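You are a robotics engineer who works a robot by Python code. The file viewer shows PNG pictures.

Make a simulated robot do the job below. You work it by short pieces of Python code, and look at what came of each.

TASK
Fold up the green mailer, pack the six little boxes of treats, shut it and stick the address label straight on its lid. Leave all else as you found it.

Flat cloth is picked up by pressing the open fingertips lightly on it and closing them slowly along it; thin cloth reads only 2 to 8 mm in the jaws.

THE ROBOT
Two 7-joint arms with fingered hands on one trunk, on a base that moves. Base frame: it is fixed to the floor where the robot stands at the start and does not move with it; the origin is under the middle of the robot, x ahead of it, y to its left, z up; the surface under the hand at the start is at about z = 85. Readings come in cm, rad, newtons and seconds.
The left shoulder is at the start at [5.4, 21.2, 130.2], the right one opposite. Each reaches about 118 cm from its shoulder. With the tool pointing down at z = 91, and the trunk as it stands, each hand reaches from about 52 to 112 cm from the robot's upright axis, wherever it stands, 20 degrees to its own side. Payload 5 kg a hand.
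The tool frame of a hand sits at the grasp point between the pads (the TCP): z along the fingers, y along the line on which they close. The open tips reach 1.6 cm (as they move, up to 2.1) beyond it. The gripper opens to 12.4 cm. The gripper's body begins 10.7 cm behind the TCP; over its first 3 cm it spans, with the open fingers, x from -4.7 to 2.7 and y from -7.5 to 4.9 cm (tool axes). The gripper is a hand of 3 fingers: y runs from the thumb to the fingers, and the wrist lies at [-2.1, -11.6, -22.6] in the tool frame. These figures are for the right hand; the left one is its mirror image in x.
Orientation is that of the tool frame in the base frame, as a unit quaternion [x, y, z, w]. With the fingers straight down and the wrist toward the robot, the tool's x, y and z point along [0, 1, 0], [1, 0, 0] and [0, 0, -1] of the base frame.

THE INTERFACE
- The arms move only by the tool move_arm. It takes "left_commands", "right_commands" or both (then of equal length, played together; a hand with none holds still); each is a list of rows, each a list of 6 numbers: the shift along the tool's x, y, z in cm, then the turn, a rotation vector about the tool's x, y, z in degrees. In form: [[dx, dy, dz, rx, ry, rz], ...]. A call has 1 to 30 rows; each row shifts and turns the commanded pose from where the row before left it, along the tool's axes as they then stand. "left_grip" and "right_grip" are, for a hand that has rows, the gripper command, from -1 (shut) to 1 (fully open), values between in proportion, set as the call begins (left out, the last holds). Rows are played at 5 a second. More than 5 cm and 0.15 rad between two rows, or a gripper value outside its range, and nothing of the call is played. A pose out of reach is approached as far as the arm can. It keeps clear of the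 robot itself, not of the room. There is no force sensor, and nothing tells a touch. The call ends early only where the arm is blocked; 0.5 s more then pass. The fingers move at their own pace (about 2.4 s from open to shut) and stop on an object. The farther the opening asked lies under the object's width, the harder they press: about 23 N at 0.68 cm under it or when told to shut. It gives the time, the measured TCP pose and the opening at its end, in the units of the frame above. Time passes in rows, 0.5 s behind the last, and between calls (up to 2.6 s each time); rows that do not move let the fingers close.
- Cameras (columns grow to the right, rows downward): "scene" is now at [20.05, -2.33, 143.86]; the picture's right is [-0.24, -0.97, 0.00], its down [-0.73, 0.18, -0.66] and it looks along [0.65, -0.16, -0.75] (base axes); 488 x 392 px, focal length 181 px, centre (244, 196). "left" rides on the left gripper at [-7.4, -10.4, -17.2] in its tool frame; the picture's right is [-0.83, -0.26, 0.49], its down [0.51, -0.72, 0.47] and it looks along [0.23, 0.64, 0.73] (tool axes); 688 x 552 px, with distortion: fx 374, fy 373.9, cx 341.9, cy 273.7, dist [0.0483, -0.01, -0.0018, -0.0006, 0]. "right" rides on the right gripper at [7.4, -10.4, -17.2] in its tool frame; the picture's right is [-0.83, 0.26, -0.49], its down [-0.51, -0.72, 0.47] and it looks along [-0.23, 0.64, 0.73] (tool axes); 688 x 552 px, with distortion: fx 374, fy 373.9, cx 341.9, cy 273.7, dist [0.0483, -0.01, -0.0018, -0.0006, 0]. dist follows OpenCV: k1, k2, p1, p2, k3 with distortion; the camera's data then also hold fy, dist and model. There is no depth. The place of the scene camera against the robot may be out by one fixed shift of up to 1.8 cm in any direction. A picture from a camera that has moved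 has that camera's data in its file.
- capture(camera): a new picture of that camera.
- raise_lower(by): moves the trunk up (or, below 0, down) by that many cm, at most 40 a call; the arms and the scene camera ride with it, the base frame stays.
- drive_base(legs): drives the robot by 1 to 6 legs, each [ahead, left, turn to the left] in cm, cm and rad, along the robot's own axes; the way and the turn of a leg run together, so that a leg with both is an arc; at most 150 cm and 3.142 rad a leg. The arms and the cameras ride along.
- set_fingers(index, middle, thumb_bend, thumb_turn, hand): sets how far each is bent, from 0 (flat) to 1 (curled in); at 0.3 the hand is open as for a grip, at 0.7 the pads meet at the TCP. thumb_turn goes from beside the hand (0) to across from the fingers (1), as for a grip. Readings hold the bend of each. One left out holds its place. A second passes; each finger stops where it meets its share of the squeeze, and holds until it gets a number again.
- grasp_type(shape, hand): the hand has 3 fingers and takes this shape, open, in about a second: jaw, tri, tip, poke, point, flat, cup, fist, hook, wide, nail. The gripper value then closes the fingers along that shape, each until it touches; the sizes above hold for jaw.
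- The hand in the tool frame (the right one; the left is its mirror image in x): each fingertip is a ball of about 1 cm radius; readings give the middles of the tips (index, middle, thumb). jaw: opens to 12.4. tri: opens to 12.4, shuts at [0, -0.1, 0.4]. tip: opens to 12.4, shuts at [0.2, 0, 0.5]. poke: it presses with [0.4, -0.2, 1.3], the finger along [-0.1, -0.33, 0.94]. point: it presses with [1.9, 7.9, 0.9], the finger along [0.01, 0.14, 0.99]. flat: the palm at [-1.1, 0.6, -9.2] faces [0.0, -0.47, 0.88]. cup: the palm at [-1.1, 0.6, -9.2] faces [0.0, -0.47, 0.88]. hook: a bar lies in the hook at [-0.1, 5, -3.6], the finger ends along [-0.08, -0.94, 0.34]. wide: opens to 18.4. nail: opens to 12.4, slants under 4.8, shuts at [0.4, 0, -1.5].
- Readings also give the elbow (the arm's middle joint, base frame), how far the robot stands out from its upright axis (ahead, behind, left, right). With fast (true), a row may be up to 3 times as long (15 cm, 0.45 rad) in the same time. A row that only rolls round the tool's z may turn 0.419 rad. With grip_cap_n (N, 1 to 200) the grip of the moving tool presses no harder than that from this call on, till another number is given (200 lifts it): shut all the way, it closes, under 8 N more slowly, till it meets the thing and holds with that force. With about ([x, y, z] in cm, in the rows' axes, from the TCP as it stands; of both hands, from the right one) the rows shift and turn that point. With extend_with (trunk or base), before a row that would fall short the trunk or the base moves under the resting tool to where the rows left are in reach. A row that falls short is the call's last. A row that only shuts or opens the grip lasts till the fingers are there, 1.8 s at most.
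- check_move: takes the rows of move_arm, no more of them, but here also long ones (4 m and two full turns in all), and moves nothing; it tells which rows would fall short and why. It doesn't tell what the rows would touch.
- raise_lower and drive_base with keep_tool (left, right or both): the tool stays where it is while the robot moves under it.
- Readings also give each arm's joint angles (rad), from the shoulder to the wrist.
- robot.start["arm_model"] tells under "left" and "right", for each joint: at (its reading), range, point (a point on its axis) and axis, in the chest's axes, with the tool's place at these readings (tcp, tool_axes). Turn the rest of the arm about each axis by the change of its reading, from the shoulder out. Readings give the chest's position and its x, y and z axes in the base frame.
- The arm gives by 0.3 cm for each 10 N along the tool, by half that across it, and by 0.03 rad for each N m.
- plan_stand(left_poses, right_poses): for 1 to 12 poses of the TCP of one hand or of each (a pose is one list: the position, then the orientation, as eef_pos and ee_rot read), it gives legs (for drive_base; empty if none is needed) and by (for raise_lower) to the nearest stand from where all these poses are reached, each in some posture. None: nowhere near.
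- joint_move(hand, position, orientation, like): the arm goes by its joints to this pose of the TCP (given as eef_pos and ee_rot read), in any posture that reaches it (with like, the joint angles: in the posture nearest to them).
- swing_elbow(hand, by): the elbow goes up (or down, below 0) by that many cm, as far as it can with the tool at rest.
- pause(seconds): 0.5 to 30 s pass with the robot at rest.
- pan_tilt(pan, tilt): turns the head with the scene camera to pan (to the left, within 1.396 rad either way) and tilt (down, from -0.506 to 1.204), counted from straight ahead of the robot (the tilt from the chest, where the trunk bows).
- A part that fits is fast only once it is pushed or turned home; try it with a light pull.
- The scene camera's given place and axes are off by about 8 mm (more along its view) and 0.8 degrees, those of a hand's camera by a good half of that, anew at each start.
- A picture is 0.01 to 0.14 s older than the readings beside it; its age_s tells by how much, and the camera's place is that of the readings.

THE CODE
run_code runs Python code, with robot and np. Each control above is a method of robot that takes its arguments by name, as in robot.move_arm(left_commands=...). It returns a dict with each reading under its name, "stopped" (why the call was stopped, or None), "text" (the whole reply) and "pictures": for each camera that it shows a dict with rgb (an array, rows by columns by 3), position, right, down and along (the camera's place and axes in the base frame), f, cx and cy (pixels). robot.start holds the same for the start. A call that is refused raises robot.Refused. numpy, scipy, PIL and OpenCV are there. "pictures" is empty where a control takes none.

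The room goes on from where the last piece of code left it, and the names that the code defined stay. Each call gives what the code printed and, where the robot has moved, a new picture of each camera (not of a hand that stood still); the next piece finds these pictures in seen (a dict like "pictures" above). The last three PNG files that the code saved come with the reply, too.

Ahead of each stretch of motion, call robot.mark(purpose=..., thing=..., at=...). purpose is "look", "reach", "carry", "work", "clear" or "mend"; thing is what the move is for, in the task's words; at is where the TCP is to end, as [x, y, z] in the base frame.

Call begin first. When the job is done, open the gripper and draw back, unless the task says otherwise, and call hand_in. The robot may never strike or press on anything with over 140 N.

Request:
begin()

```text
The code runs in /workdir/runs/start0.
clock: 0.0
left_eef_pos: [66.51, 5.91, 107.65]
left_ee_rot: [0.708, 0.707, 0.001, 0.0]
left_finger_gap: 12.36
left_shape: jaw
left_bend: [0.3, 0.3, 0.3, 0.97]
left_fingertips: [[-0.93, 7.18, 0.41], [1.66, 7.15, 0.49], [-0.04, -7.2, 0.21]]
left_joint angles: [1.304, 0.532, -0.822, 2.119, 0.602, -1.869, 0.998]
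left_elbow: [41.12, 43.18, 107.05]
right_eef_pos: [50.27, -47.77, 105.89]
right_ee_rot: [0.707, 0.707, 0.0, 0.0]
right_finger_gap: 12.35
right_shape: jaw
right_bend: [0.3, 0.3, 0.3, 0.97]
right_fingertips: [[0.88, 7.05, 0.34], [-1.58, 7.15, 0.48], [0.01, -7.18, 0.26]]
right_joint angles: [0.398, 0.705, 0.543, 2.306, 0.89, -1.829, 0.148]
right_elbow: [9.6, -53.61, 95.23]
trunk travel left (down, up): [-49.0, 7.3]
robot x, y, heading: [0.2, -0.21, -0.004]
stands out: [76.2, 26.0, 52.4, 62.6]
chest position: [3.51, -0.07, 130.86]
chest axes: [[0.9339, 0.0, -0.3575], [0.0, 1.0, 0.0], [0.3575, 0.0, 0.9339]]
head pan, tilt: [-0.243, 0.845]
at 0 s; pictures: scene, right, left
```

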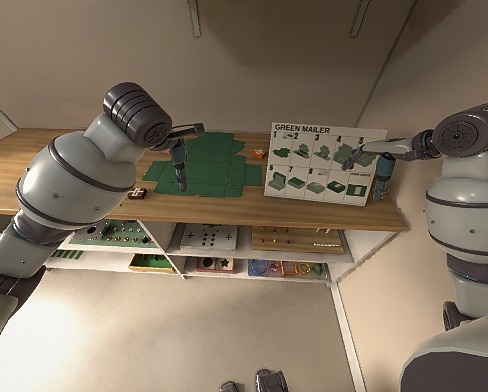

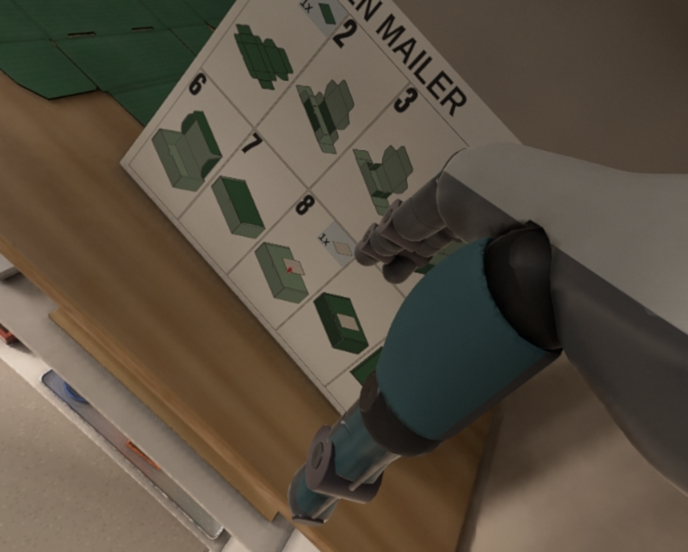

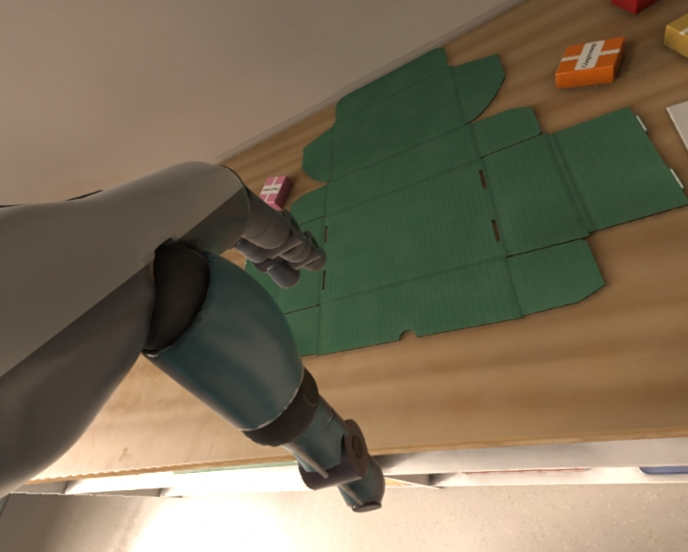

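```python
import numpy as np, cv2
from PIL import Image
S=robot.start
print(S.keys())
for k,v in S['pictures'].items():
    print(k,{a:b for a,b in v.items() if a!='rgb'})
def save(img,name,scale=1,box=None):
    im=Image.fromarray(np.asarray(img).astype(np.uint8))
    if box: im=im.crop(box)
    im=im.resize((int(im.width*scale),int(im.height*scale)),Image.LANCZOS)
    im.save(name)
P=S['pictures']
save(P['scene']['rgb'],'a.png',9,(255,112,400,215))
save(P['scene']['rgb'],'b.png',6,(90,100,290,240))
save(P['right']['rgb'],'c.png',3,(100,0,520,430))
print(S['arm_model'])
```

```text
dict_keys(['stopped', 'text', 'clock', 'left_eef_pos', 'left_ee_rot', 'left_finger_gap', 'left_shape', 'left_bend', 'left_fingertips', 'left_joint angles', 'left_elbow', 'right_eef_pos', 'right_ee_rot', 'right_finger_gap', 'right_shape', 'right_bend', 'right_fingertips', 'right_joint angles', 'right_elbow', 'trunk travel left (down, up)', 'robot x, y, heading', 'stands out', 'chest position', 'chest axes', 'head pan, tilt', 'pictures', 'arm_model'])
scene {'position': array([ 20.05,  -2.33, 143.86]), 'right': array([-0.2394, -0.9709,  0.    ]), 'down': array([-0.7255,  0.1789, -0.6645]), 'along': array([ 0.6452, -0.1591, -0.7473]), 'f': 180.8, 'cx': 244.0, 'cy': 196.0, 'age_s': 0.023}
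right {'position': array([ 39.77, -40.36, 122.89]), 'right': array([ 0.262 , -0.8301,  0.4921]), 'down': array([-0.7223, -0.5068, -0.4705]), 'along': array([ 0.64  , -0.2322, -0.7324]), 'f': 374.0, 'cx': 341.9, 'cy': 273.7, 'fy': 373.9, 'dist': array([ 0.0483, -0.01  , -0.0018, -0.0006,  0.    ]), 'model': 'radial', 'age_s': 0.023}
left {'position': array([ 56.08,  -1.31, 124.89]), 'right': array([-0.2606, -0.8305, -0.4924]), 'down': array([-0.7224,  0.506 , -0.4713]), 'along': array([ 0.6404,  0.2329, -0.7318]), 'f': 374.0, 'cx': 341.9, 'cy': 273.7, 'fy': 373.9, 'dist': array([ 0.0483, -0.01  , -0.0018, -0.0006,  0.    ]), 'model': 'radial', 'age_s': 0.044}
{'left': {'at': [1.30463, 0.53233, -0.82257, 2.11831, 0.60266, -1.86872, 0.99763], 'range': [[-1.15192, 2.96706], [-0.40143, 2.56563], [-2.56563, 2.56563], [0.03491, 2.51327], [-2.86234, 2.86234], [-2.00713, 2.00713], [-3.00197, 3.00197]], 'point': [[2.0, 12.79, 0.0], [2.0, 21.17, 0.0], [13.93, 28.46, -3.25], [43.7, 43.18, -8.84], [47.63, 32.2, -0.08], [48.42, 8.08, 17.78], [53.08, 8.08, 14.86]], 'axis': [[0.0, -1.0, 0.0], [0.2631, 0.0, 0.9648], [-0.8313, -0.5075, 0.2267], [0.1403, -0.5862, -0.7979], [-0.0264, 0.8034, -0.5948], [-0.4455, -0.5421, -0.7125], [-0.8477, -0.0005, 0.5305]], 'slides': [False, False, False, False, False, False, False], 'tcp': [67.3, 5.96, 0.86], 'tool_axes': [[-0.0003, 1.0, 0.0004], [0.9338, 0.0002, 0.3578], [0.3578, 0.0005, -0.9338]]}, 'right': {'at': [0.39846, 0.70581, 0.5421, 2.30541, 0.89047, -1.82893, 0.14923], 'range': [[-1.15192, 2.96706], [-0.40143, 2.56563], [-2.56563, 2.56563], [0.03491, 2.51327], [-2.86234, 2.86234], [-2.00713, 2.00713], [-3.00197, 3.00197]], 'point': [[2.0, -12.8, 0.0], [2.0, -21.17, 0.0], [6.24, -30.48, -10.07], [18.5, -53.61, -31.26], [24.99, -54.26, -18.22], [33.75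, -49.95, 10.18], [38.41, -49.95, 7.26]], 'axis': [[0.0, -1.0, 0.0], [-0.9216, 0.0, -0.3881], [0.2954, -0.6486, -0.7015], [-0.6911, -0.652, 0.3119], [0.2915, 0.1434, 0.9457], [0.0794, -0.9889, 0.1255], [0.8472, 0.0006, -0.5312]], 'slides': [False, False, False, False, False, False, False], 'tcp': [52.61, -47.8, -6.75], 'tool_axes': [[-0.0005, 1.0, 0.0004], [0.9341, 0.0003, 0.3569], [0.3569, 0.0006, -0.9341]]}}
at 0 s; pictures: a.png, b.png, c.png
```

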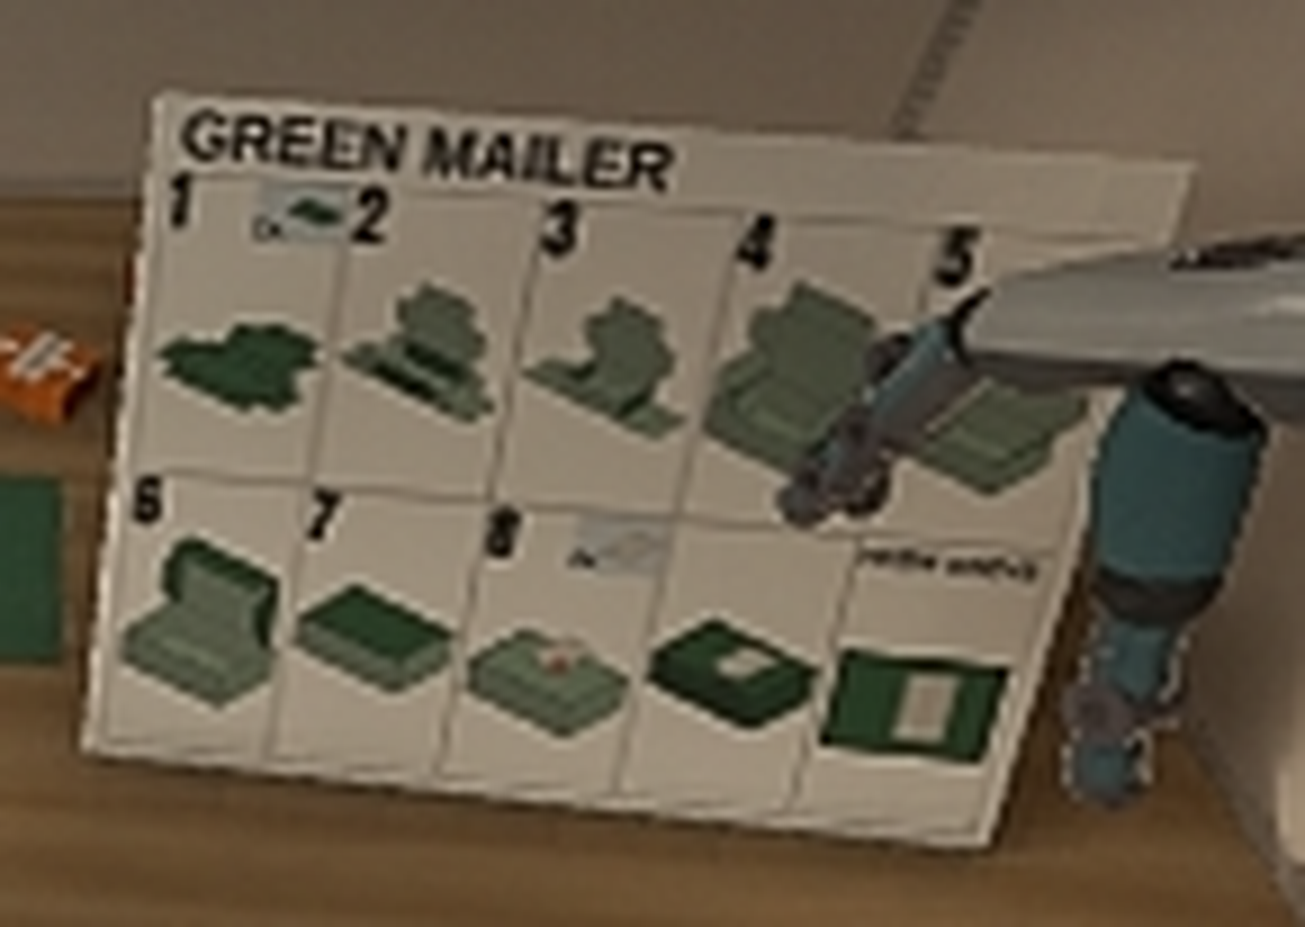

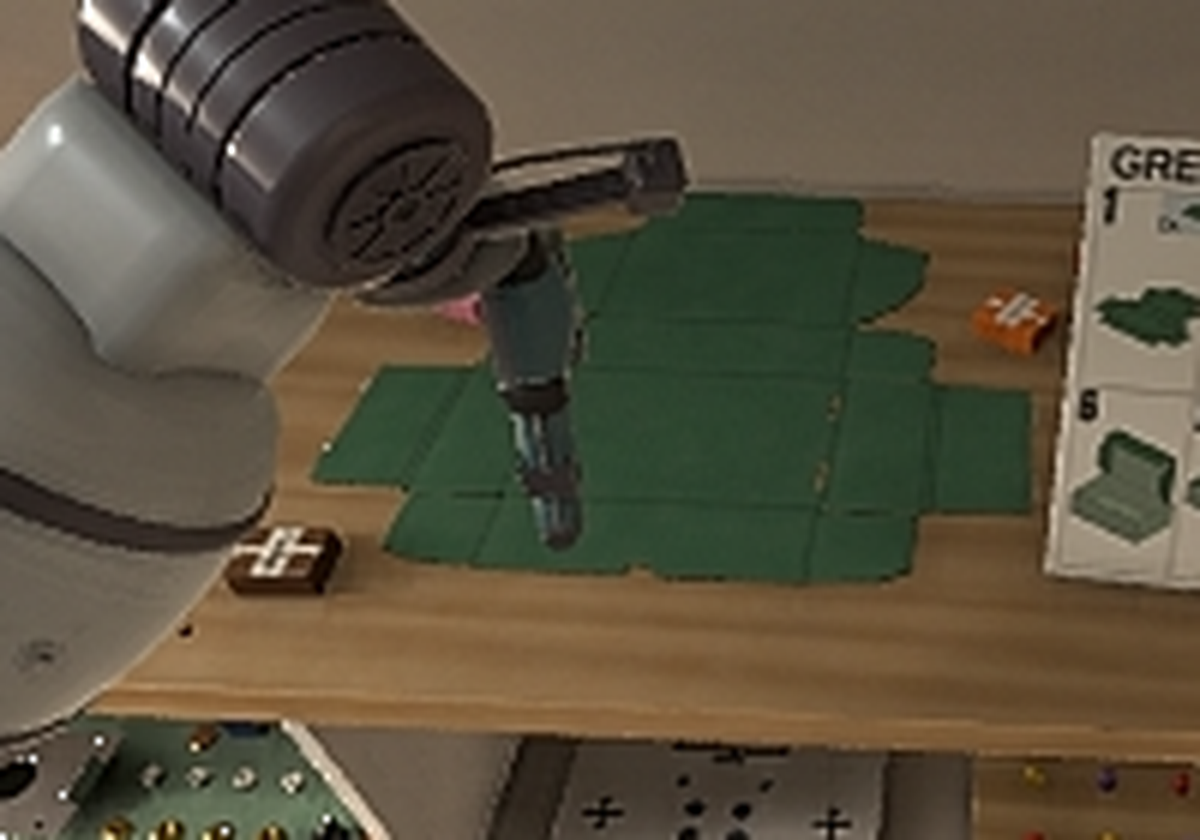

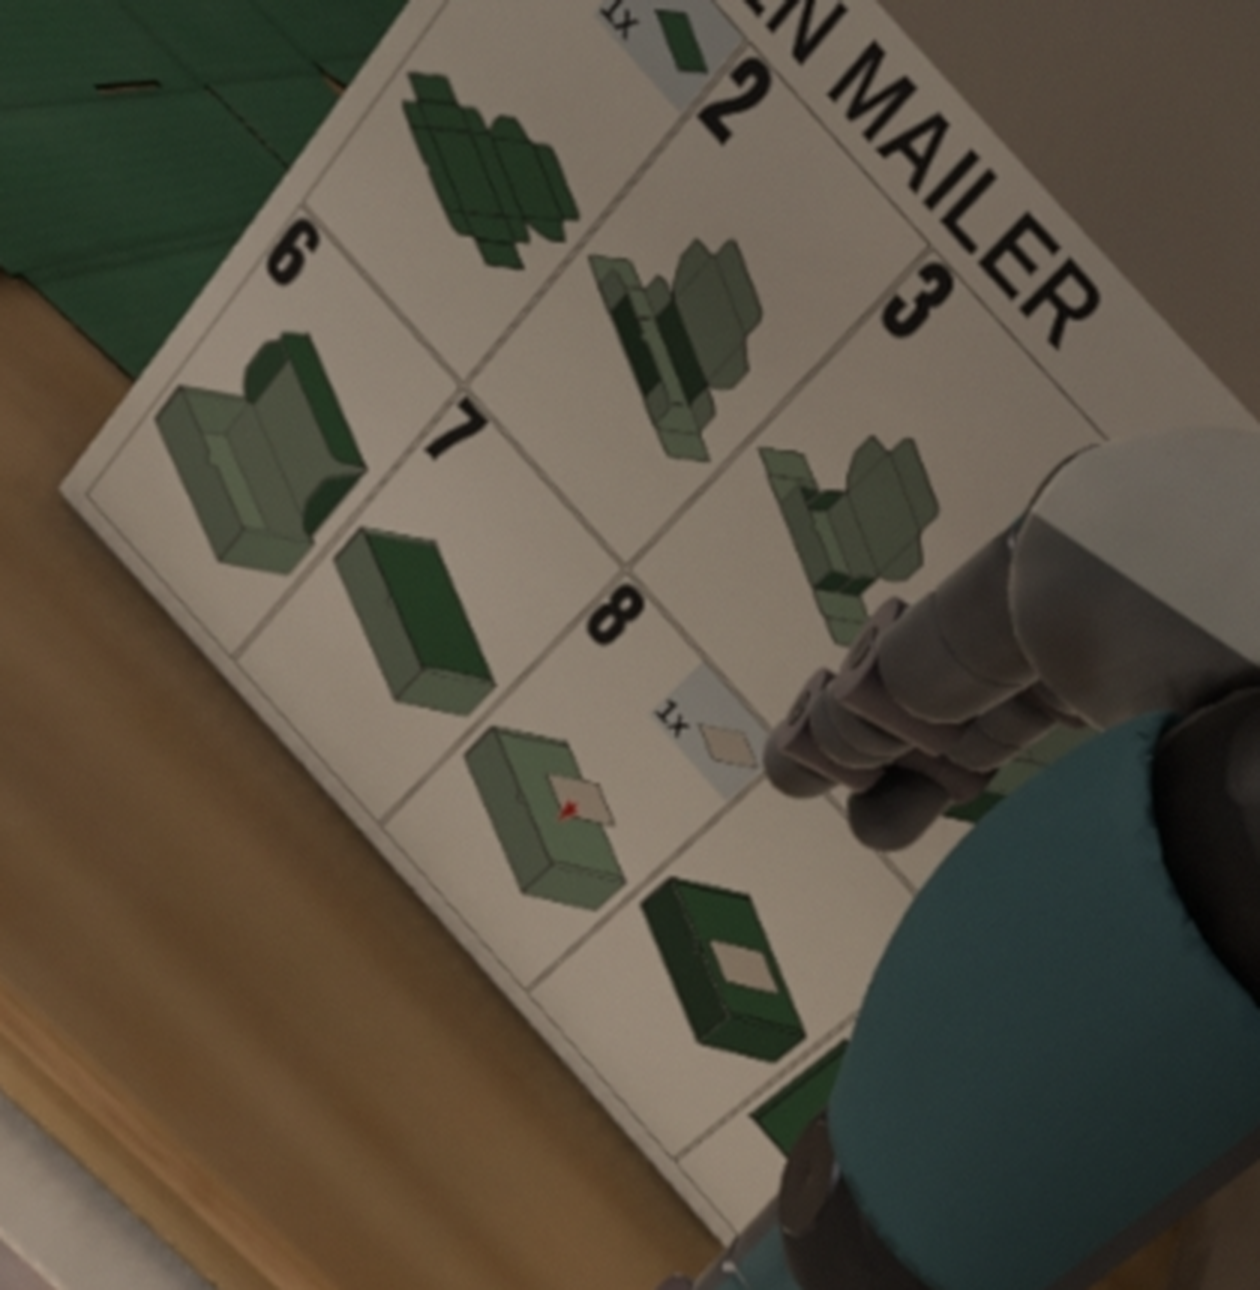

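```python
from scipy.spatial.transform import Rotation as Rot
def proj(c,X):
    X=np.asarray(X,float); d=X-c['position']
    x=d@c['right'];y=d@c['down'];z=d@c['along']
    z=np.where(z<1e-3,1e-3,z)
    x=x/z;y=y/z
    if 'dist' in c:
        k1,k2,p1,p2,k3=c['dist']; r2=x*x+y*y
        r2c=np.minimum(r2,3.0)
        f=1+k1*r2c+k2*r2c*r2c
        x,y=x*f+2*p1*x*y+p2*(r2+2*x*x), y*f+p1*(r2+2*y*y)+2*p2*x*y
    return np.stack([c['cx']+c['f']*x,c['cy']+c.get('fy',c['f'])*y],-1)
def ray(c,u,v):
    if 'dist' in c:
        K=np.array([[c['f'],0,c['cx']],[0,c['fy'],c['cy']],[0,0,1]])
        x,y=cv2.undistortPoints(np.array([[[u,v]]],float),K,np.array(c['dist']))[0,0]
    else: x,y=(u-c['cx'])/c['f'],(v-c['cy'])/c['f']
    d=c['right']*x+c['down']*y+c['along']; return d/np.linalg.norm(d)
def bp(c,u,v,z=85):
    d=ray(c,u,v); t=(z-c['position'][2])/d[2]; return c['position']+t*d
def tri(*obs):
    A=np.zeros((3,3));b=np.zeros(3)
    for c,u,v in obs:
        d=ray(c,u,v);M=np.eye(3)-np.outer(d,d);A+=M;b+=M@c['position']
    X=np.linalg.solve(A,b)
    return X,[float(np.linalg.norm(np.cross(X-c['position'],ray(c,u,v)))) for c,u,v in obs]
def top(c,name,z=85,xr=(50,115),yr=(-45,55),s=13,grid=5,gain=1.5):
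    xs=np.arange(xr[1],xr[0],-1/s); ys=np.arange(yr[1],yr[0],-1/s)
    Y,X=np.meshgrid(ys,xs); U=proj(c,np.stack([X,Y,np.full_like(X,z)],-1)).astype(np.float32)
    im=cv2.remap(np.ascontiguousarray(c['rgb']),U[...,0],U[...,1],cv2.INTER_CUBIC)
    im=np.clip(im.astype(float)*gain,0,255).astype(np.uint8)
    if grid:
        ov=im.copy()
        for x in np.arange(np.ceil(xr[0]/grid)*grid,xr[1],grid):
            r=int(round((xr[1]-x)*s)); cv2.line(ov,(0,r),(im.shape[1],r),(255,255,0),1); cv2.putText(im,'%g'%x,(0,r-2),0,0.45,(255,255,255),1);cv2.putText(ov,'%g'%x,(0,r-2),0,0.45,(255,255,255),1)
        for y in np.arange(np.ceil(yr[0]/grid)*grid,yr[1],grid):
            r=int(round((yr[1]-y)*s)); cv2.line(ov,(r,0),(r,im.shape[0]),(255,255,0),1); cv2.putText(im,'%g'%y,(r+2,12),0,0.45,(255,255,255),1);cv2.putText(ov,'%g'%y,(r+2,12),0,0.45,(255,255,255),1)
        im=cv2.addWeighted(im,0.75,ov,0.25,0)
    if name: Image.fromarray(im).save(name)
    return im
top(P['left'],'a.png');top(P['scene'],'b.png',xr=(45,115),yr=(-65,65),s=10);
save(np.clip(P['left']['rgb']*1.5,0,255),'c.png',3,(230,0,688,380))
```

```text
at 0 s; pictures: a.png, b.png, c.png
```

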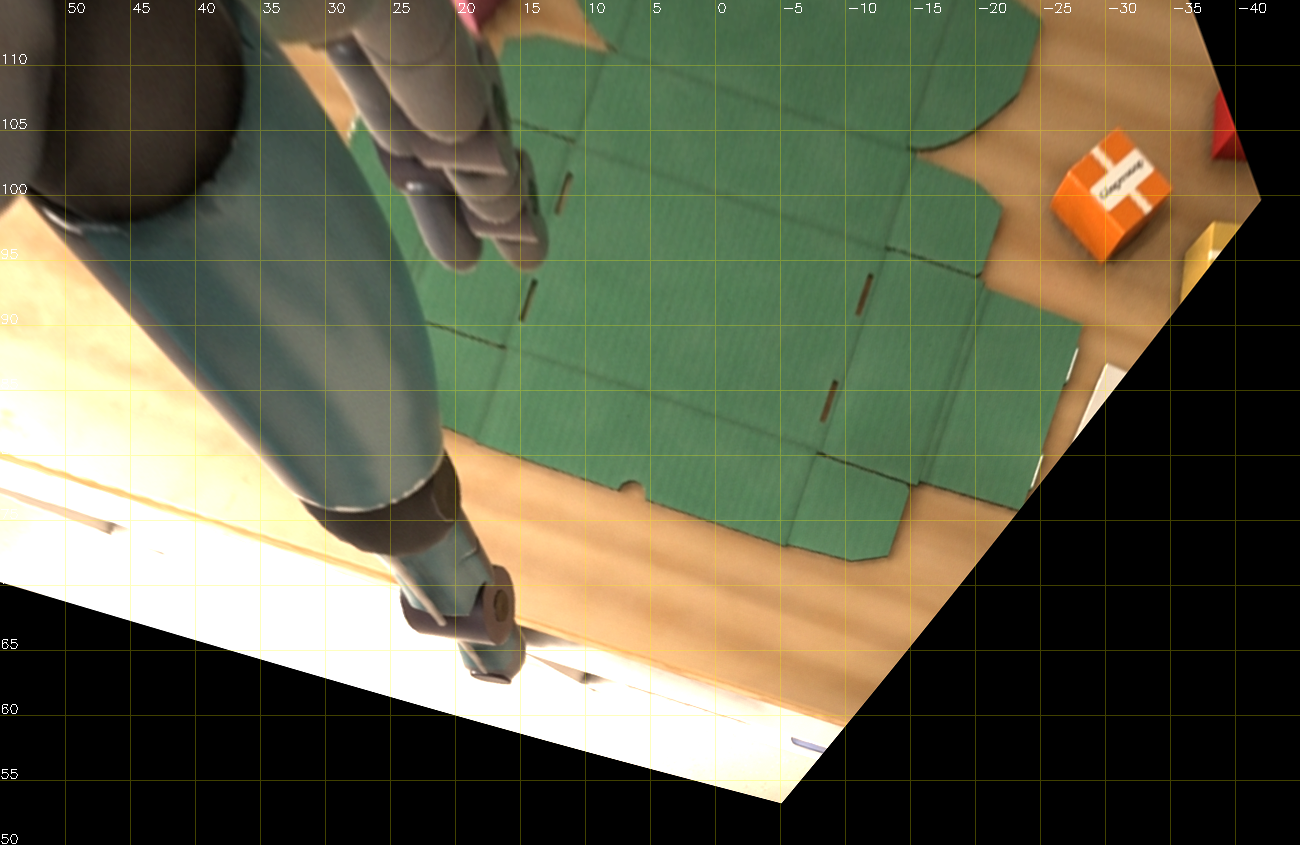

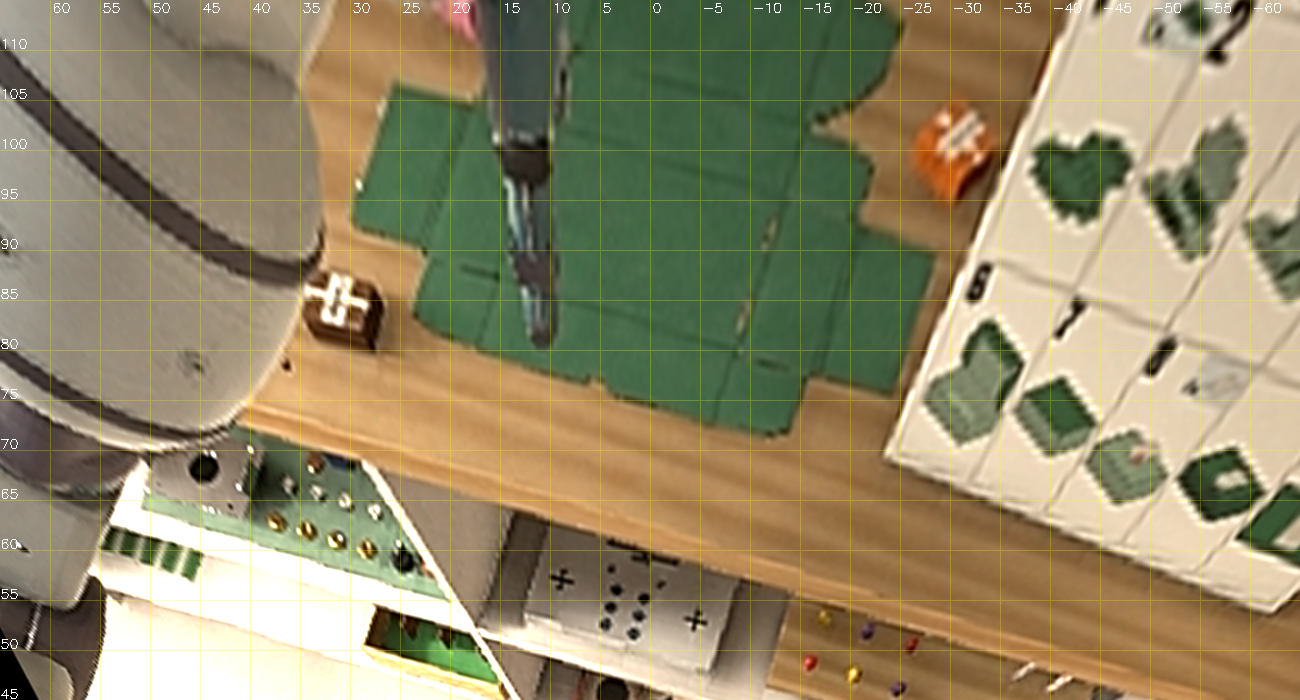

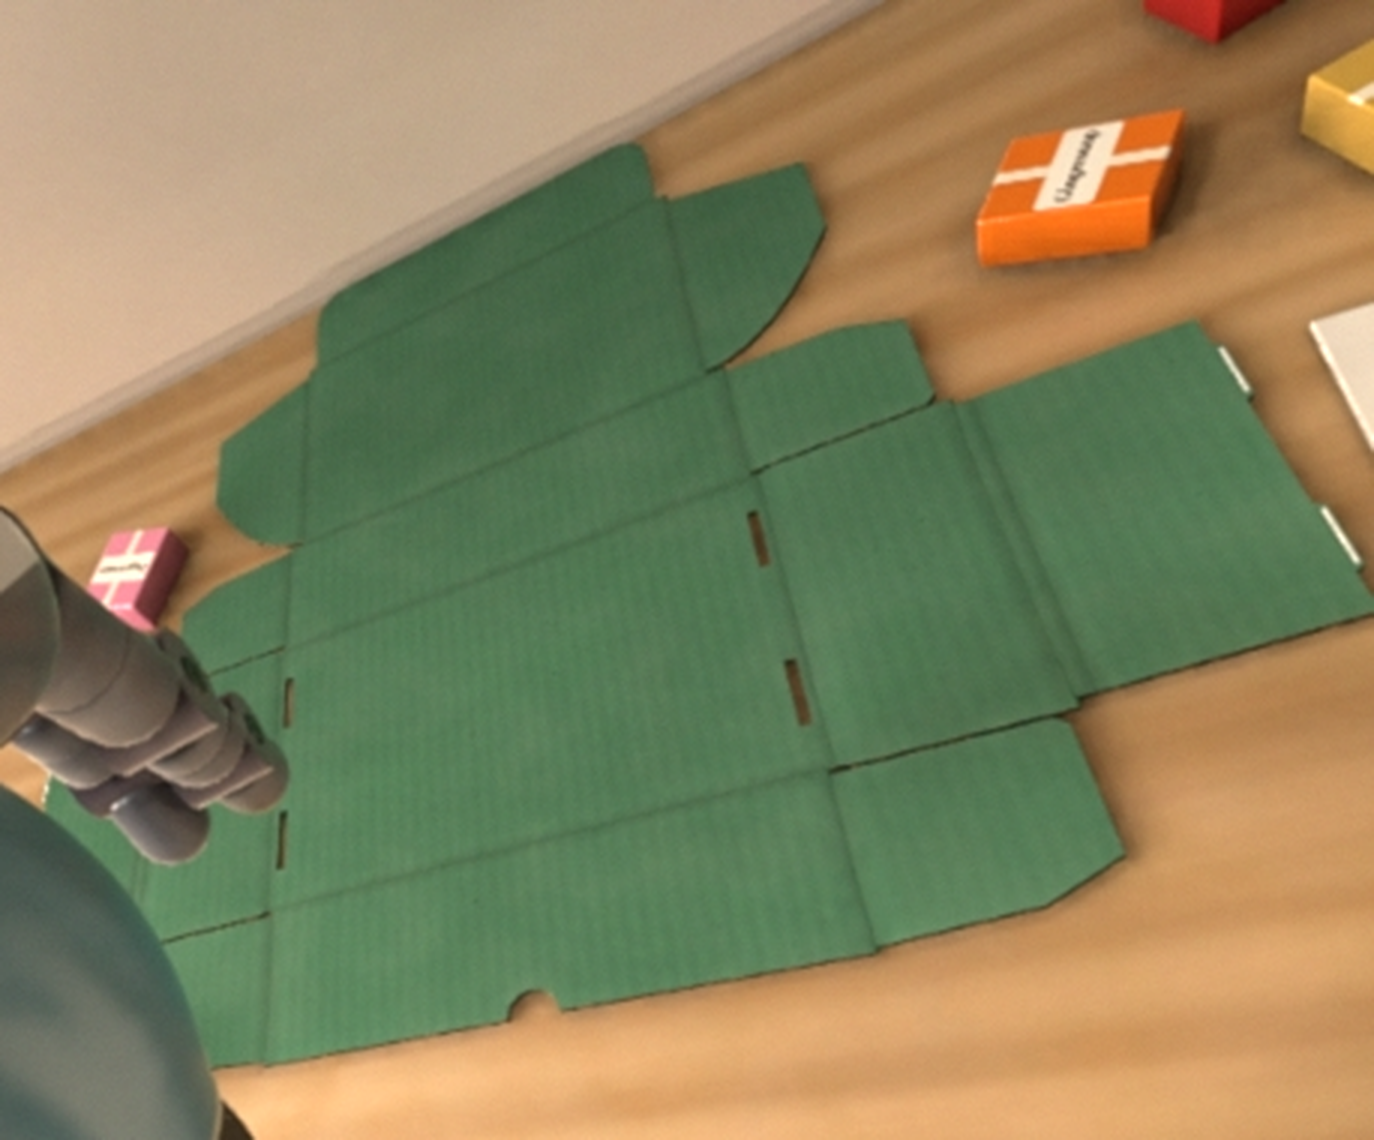

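```python
np.set_printoptions(precision=2,suppress=True,linewidth=150)
L,Rr,Sc=P['left'],P['right'],P['scene']
print('board bottom-left',tri((Rr,120.5,163),(Sc,255+85/9,112+750/9)))
print('board top-left?',tri((L,667,108),(Sc,255+160/9,112+92/9)))
print('slot near right',tri((L,230+797/3,692/3),(Rr,100+128/3,87/3)))
print('slot near right',bp(L,230+797/3,692/3))
for uv in [(80,33),(100,91),(48,99),(0,72)]: print(uv,bp(Rr,*uv))
top(Rr,'a.png',xr=(50,115),yr=(-65,15))
save(np.clip(Rr['rgb']*2.0,0,255),'b.png',5,(0,0,260,180))
save(np.clip(Sc['rgb']*1.3,0,255),'c.png',3)
```

```text
board bottom-left (array([ 69.17, -23.56,  85.31]), [0.24708633285660783, 0.2470863328566253])
board top-left? (array([ 64.79, -15.58, 116.76]), [6.847190016246791, 6.847190016246796])
slot near right (array([ 88.43, -11.06,  84.29]), [3.6708909185479754, 3.670890918547994])
slot near right [84.05 -8.73 85.  ]
(80, 33) [84.4  -8.88 85.  ]
(100, 91) [ 77.62 -15.84  85.  ]
(48, 99) [ 72.25 -13.81  85.  ]
(0, 72) [71.98 -9.22 85.  ]
at 0 s; pictures: a.png, b.png, c.png
```

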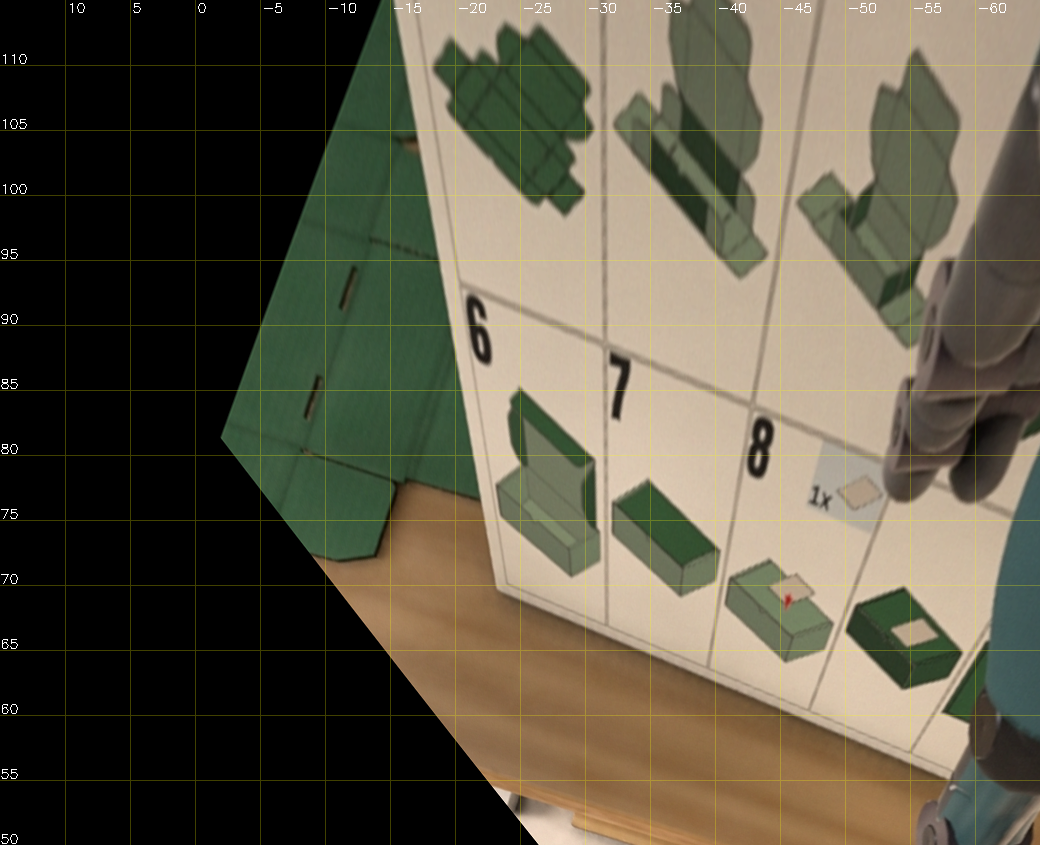

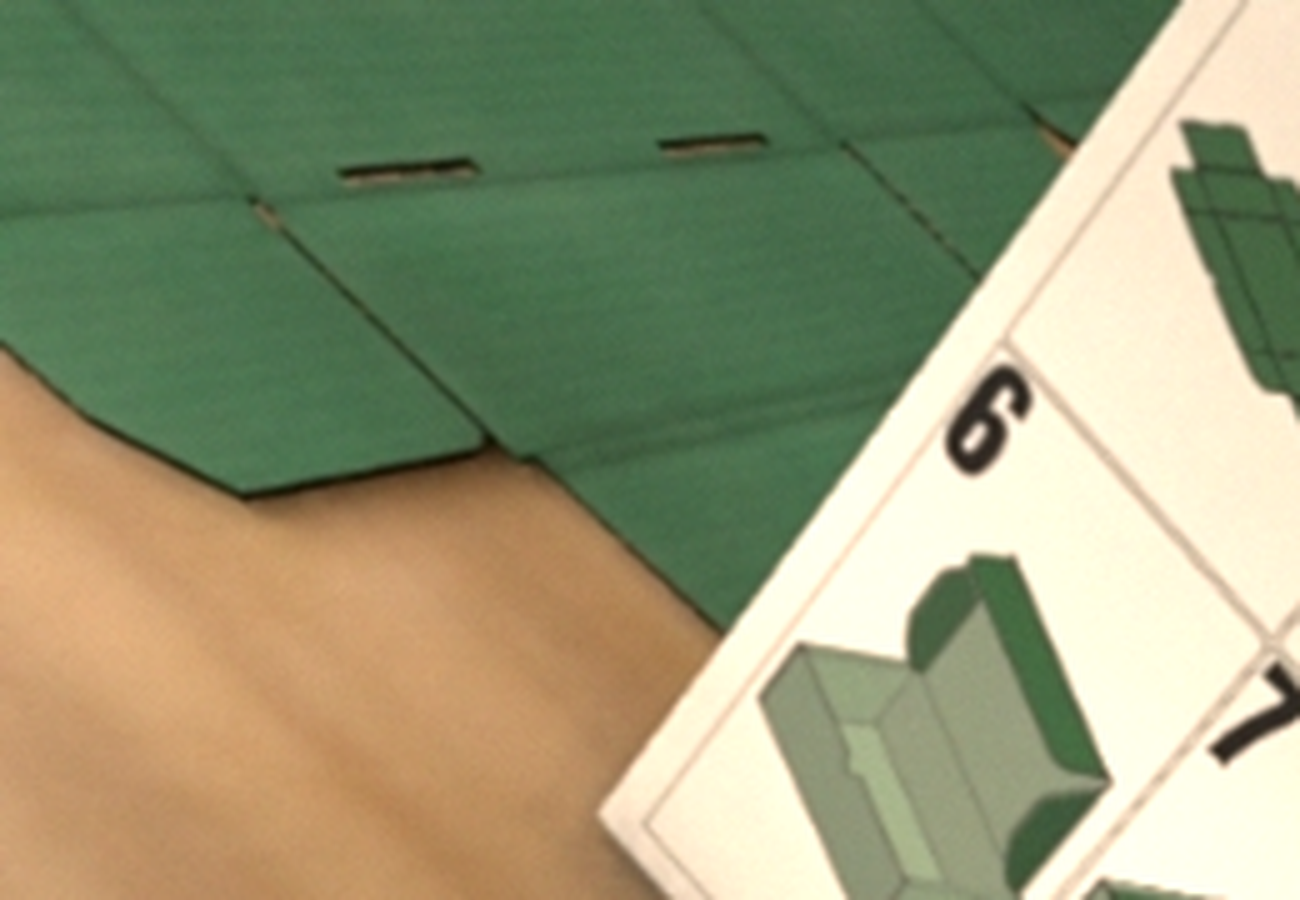

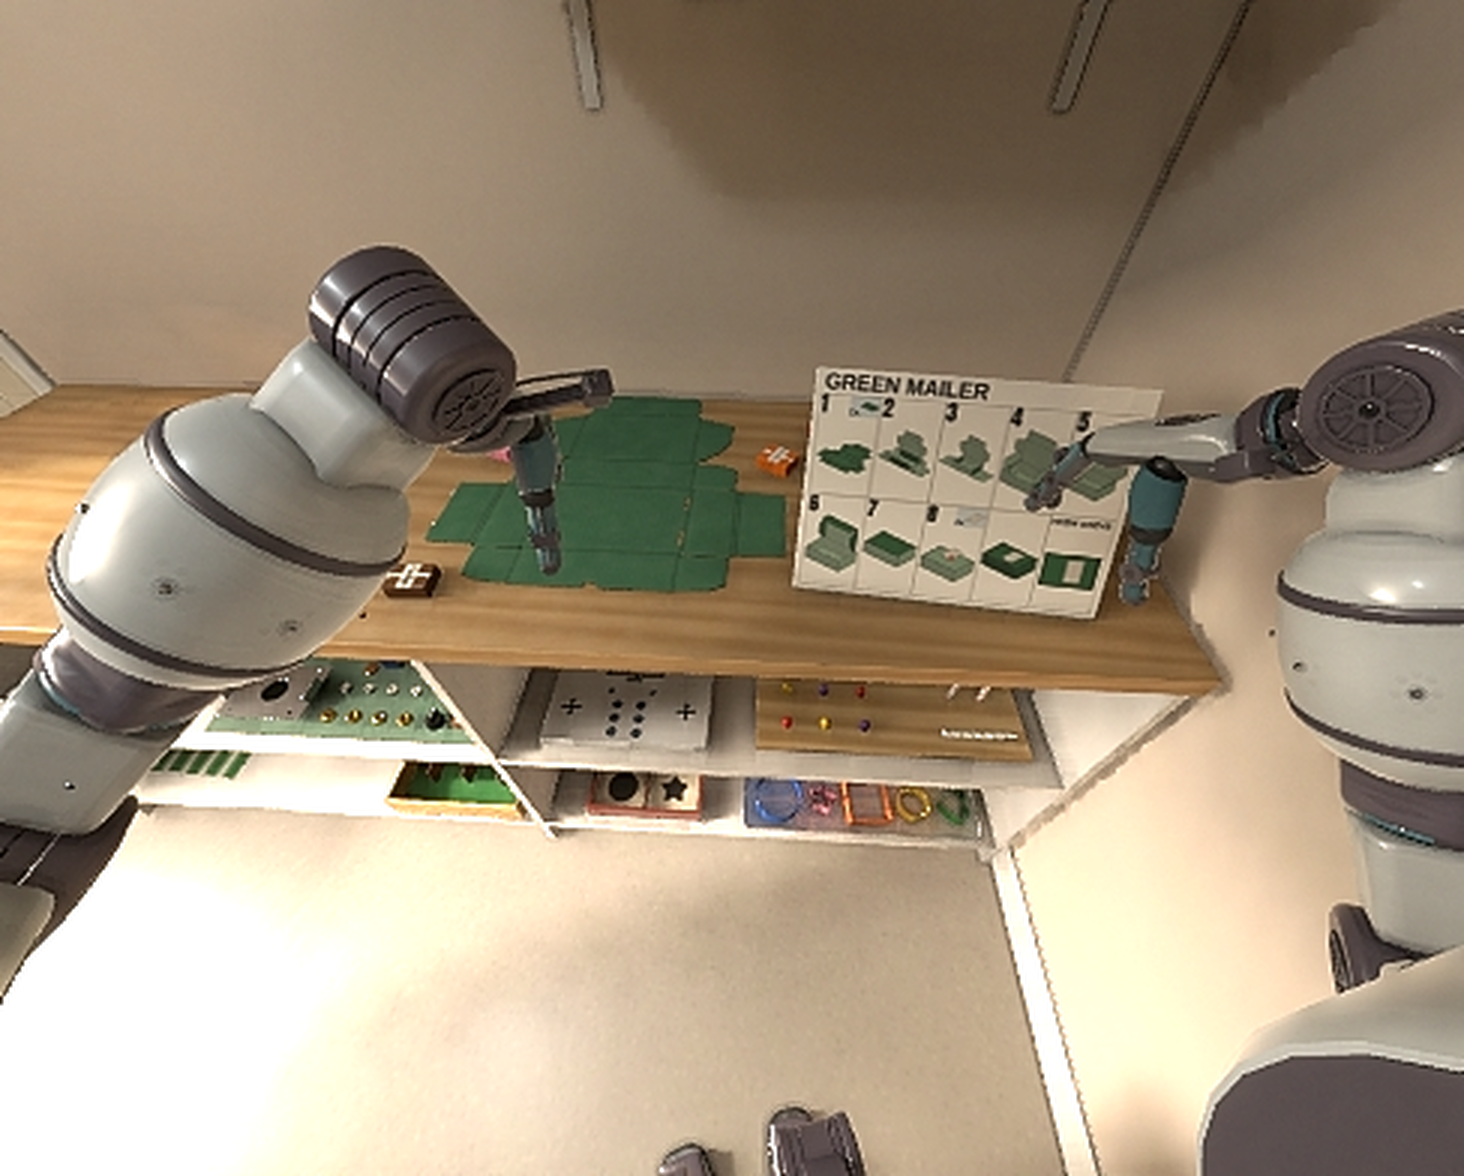

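```python
th=np.radians(-17.6)
nv=np.array([np.cos(th),np.sin(th)]); lv=np.array([-np.sin(th),np.cos(th)])
print('right end of table',bp(Sc,1225/3,690/3)[:2]@np.array([nv,lv]).T,'left back',bp(Sc,55/3,387/3)[:2]@np.array([nv,lv]).T, 'cabinet foot',bp(Sc,552/3,835/3,0)[:2]@np.array([nv,lv]).T,'foot',bp(Sc,262,370,10))
p=8*nv+31*lv
c,s=np.cos(th/2),np.sin(th/2)
leg=np.array([[c,s],[-s,c]])@(p-np.array([0.2,-0.21]))/np.sinc(th/2/np.pi)
print(leg)
robot.mark(purpose='reach',thing='green mailer',at=[81,11,107])
r=robot.drive_base(legs=[[float(leg[0]),float(leg[1]),float(th+0.004)]])
print(r['text'])
r=robot.pan_tilt(pan=0.0,tilt=0.6)
print(r['text'])
```

```text
right end of table [ 59.11 -55.05] left back [120.59 157.38] cabinet foot [61.18 52.12] foot [ 12.63 -10.4   10.  ]
[12.47 29.7 ]
clock: 3.3
left_eef_pos: [82.22, 13.01, 107.72]
left_ee_rot: [0.804, 0.594, 0.001, 0.0]
left_finger_gap: 12.36
left_shape: jaw
left_bend: [0.3, 0.3, 0.3, 0.97]
left_fingertips: [[-0.93, 7.18, 0.41], [1.66, 7.15, 0.49], [-0.04, -7.2, 0.21]]
left_joint angles: [1.304, 0.532, -0.822, 2.119, 0.602, -1.869, 0.998]
left_elbow: [68.97, 56.14, 107.0]
right_eef_pos: [50.78, -33.56, 105.72]
right_ee_rot: [0.804, 0.594, 0.001, -0.001]
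right_finger_gap: 12.38
right_shape: jaw
right_bend: [0.3, 0.3, 0.3, 0.97]
right_fingertips: [[0.88, 7.05, 0.34], [-1.58, 7.15, 0.48], [0.01, -7.18, 0.26]]
right_joint angles: [0.398, 0.705, 0.543, 2.306, 0.89, -1.829, 0.148]
right_elbow: [10.38, -27.14, 95.21]
trunk travel left (down, up): [-49.0, 7.3]
robot x, y, heading: [16.67, 27.26, -0.299]
stands out: [76.2, 26.0, 52.3, 62.7]
chest position: [20.08, 25.85, 130.91]
chest axes: [[0.893, -0.2739, -0.3572], [0.2936, 0.9559, 0.001], [0.3412, -0.1057, 0.934]]
head pan, tilt: [-0.243, 0.845]
clock: 4.4
left_eef_pos: [82.25, 13.02, 107.65]
left_ee_rot: [0.804, 0.594, 0.0, 0.0]
left_finger_gap: 12.36
left_shape: jaw
left_bend: [0.3, 0.3, 0.3, 0.97]
left_fingertips: [[-0.93, 7.18, 0.41], [1.66, 7.15, 0.49], [-0.04, -7.2, 0.21]]
left_joint angles: [1.304, 0.532, -0.822, 2.119, 0.602, -1.869, 0.998]
left_elbow: [68.8, 56.24, 107.13]
right_eef_pos: [50.75, -33.47, 105.82]
right_ee_rot: [0.804, 0.594, 0.0, -0.001]
right_finger_gap: 12.38
right_shape: jaw
right_bend: [0.3, 0.3, 0.3, 0.97]
right_fingertips: [[0.88, 7.05, 0.34], [-1.58, 7.15, 0.48], [0.01, -7.18, 0.26]]
right_joint angles: [0.398, 0.705, 0.543, 2.306, 0.89, -1.829, 0.148]
right_elbow: [10.48, -26.97, 95.26]
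trunk travel left (down, up): [-49.0, 7.3]
robot x, y, heading: [16.7, 27.29, -0.299]
stands out: [76.2, 26.0, 52.4, 62.6]
chest position: [20.16, 26.07, 130.96]
chest axes: [[0.8928, -0.2741, -0.3575], [0.2935, 0.9559, 0.0001], [0.3417, -0.105, 0.9339]]
head pan, tilt: [-0.002, 0.6]
at 4 s; pictures: scene, right, left
```

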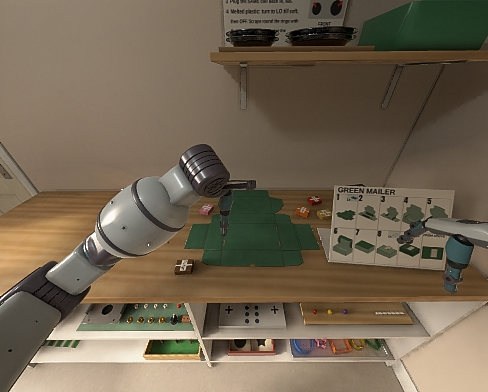

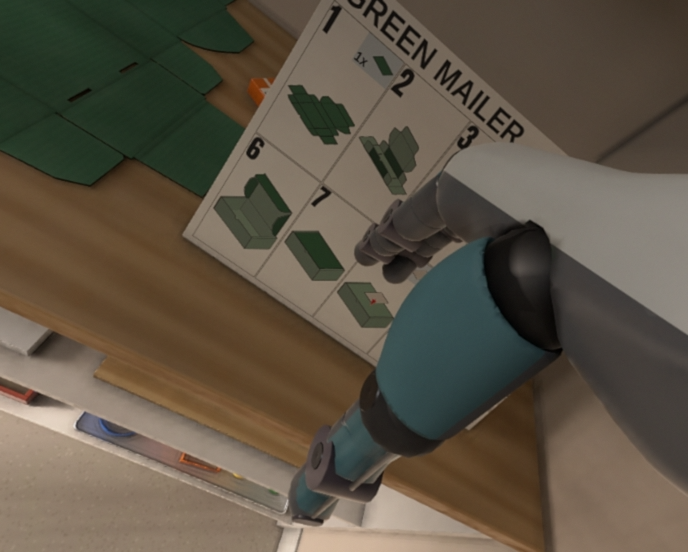

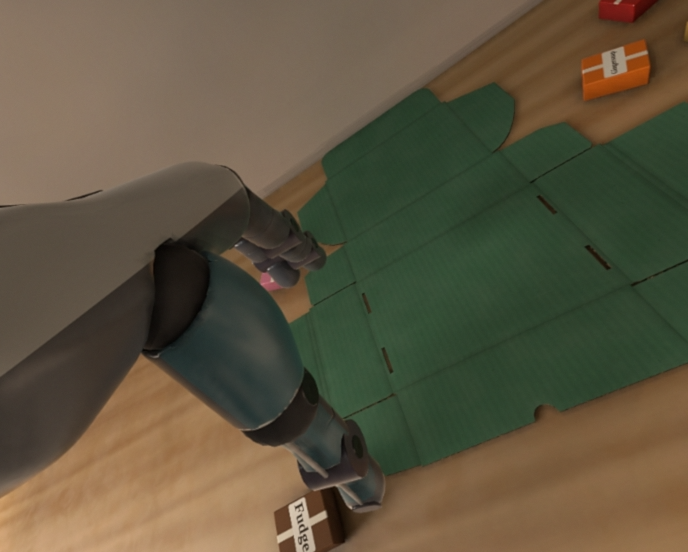

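```python
RT=Rot.from_euler('z',th).as_matrix()   # T -> base
def camT(c):
    d=dict(c)
    for k in ['position','right','down','along']: d[k]=RT.T@np.array(c[k])
    return d
def cams(p=None):
    p=p or seen
    return {k:camT(v) for k,v in p.items()}
C0=cams(P); C1=cams(seen)
top(C1['left'],'a.png',xr=(58,135),yr=(-15,75),s=14)
top(C0['left'],'b.png',xr=(58,135),yr=(-15,75),s=14)
save(np.clip(C1['scene']['rgb']*1.3,0,255),'c.png',5,(160,170,460,300))
```

```text
at 4 s; pictures: a.png, b.png, c.png
```

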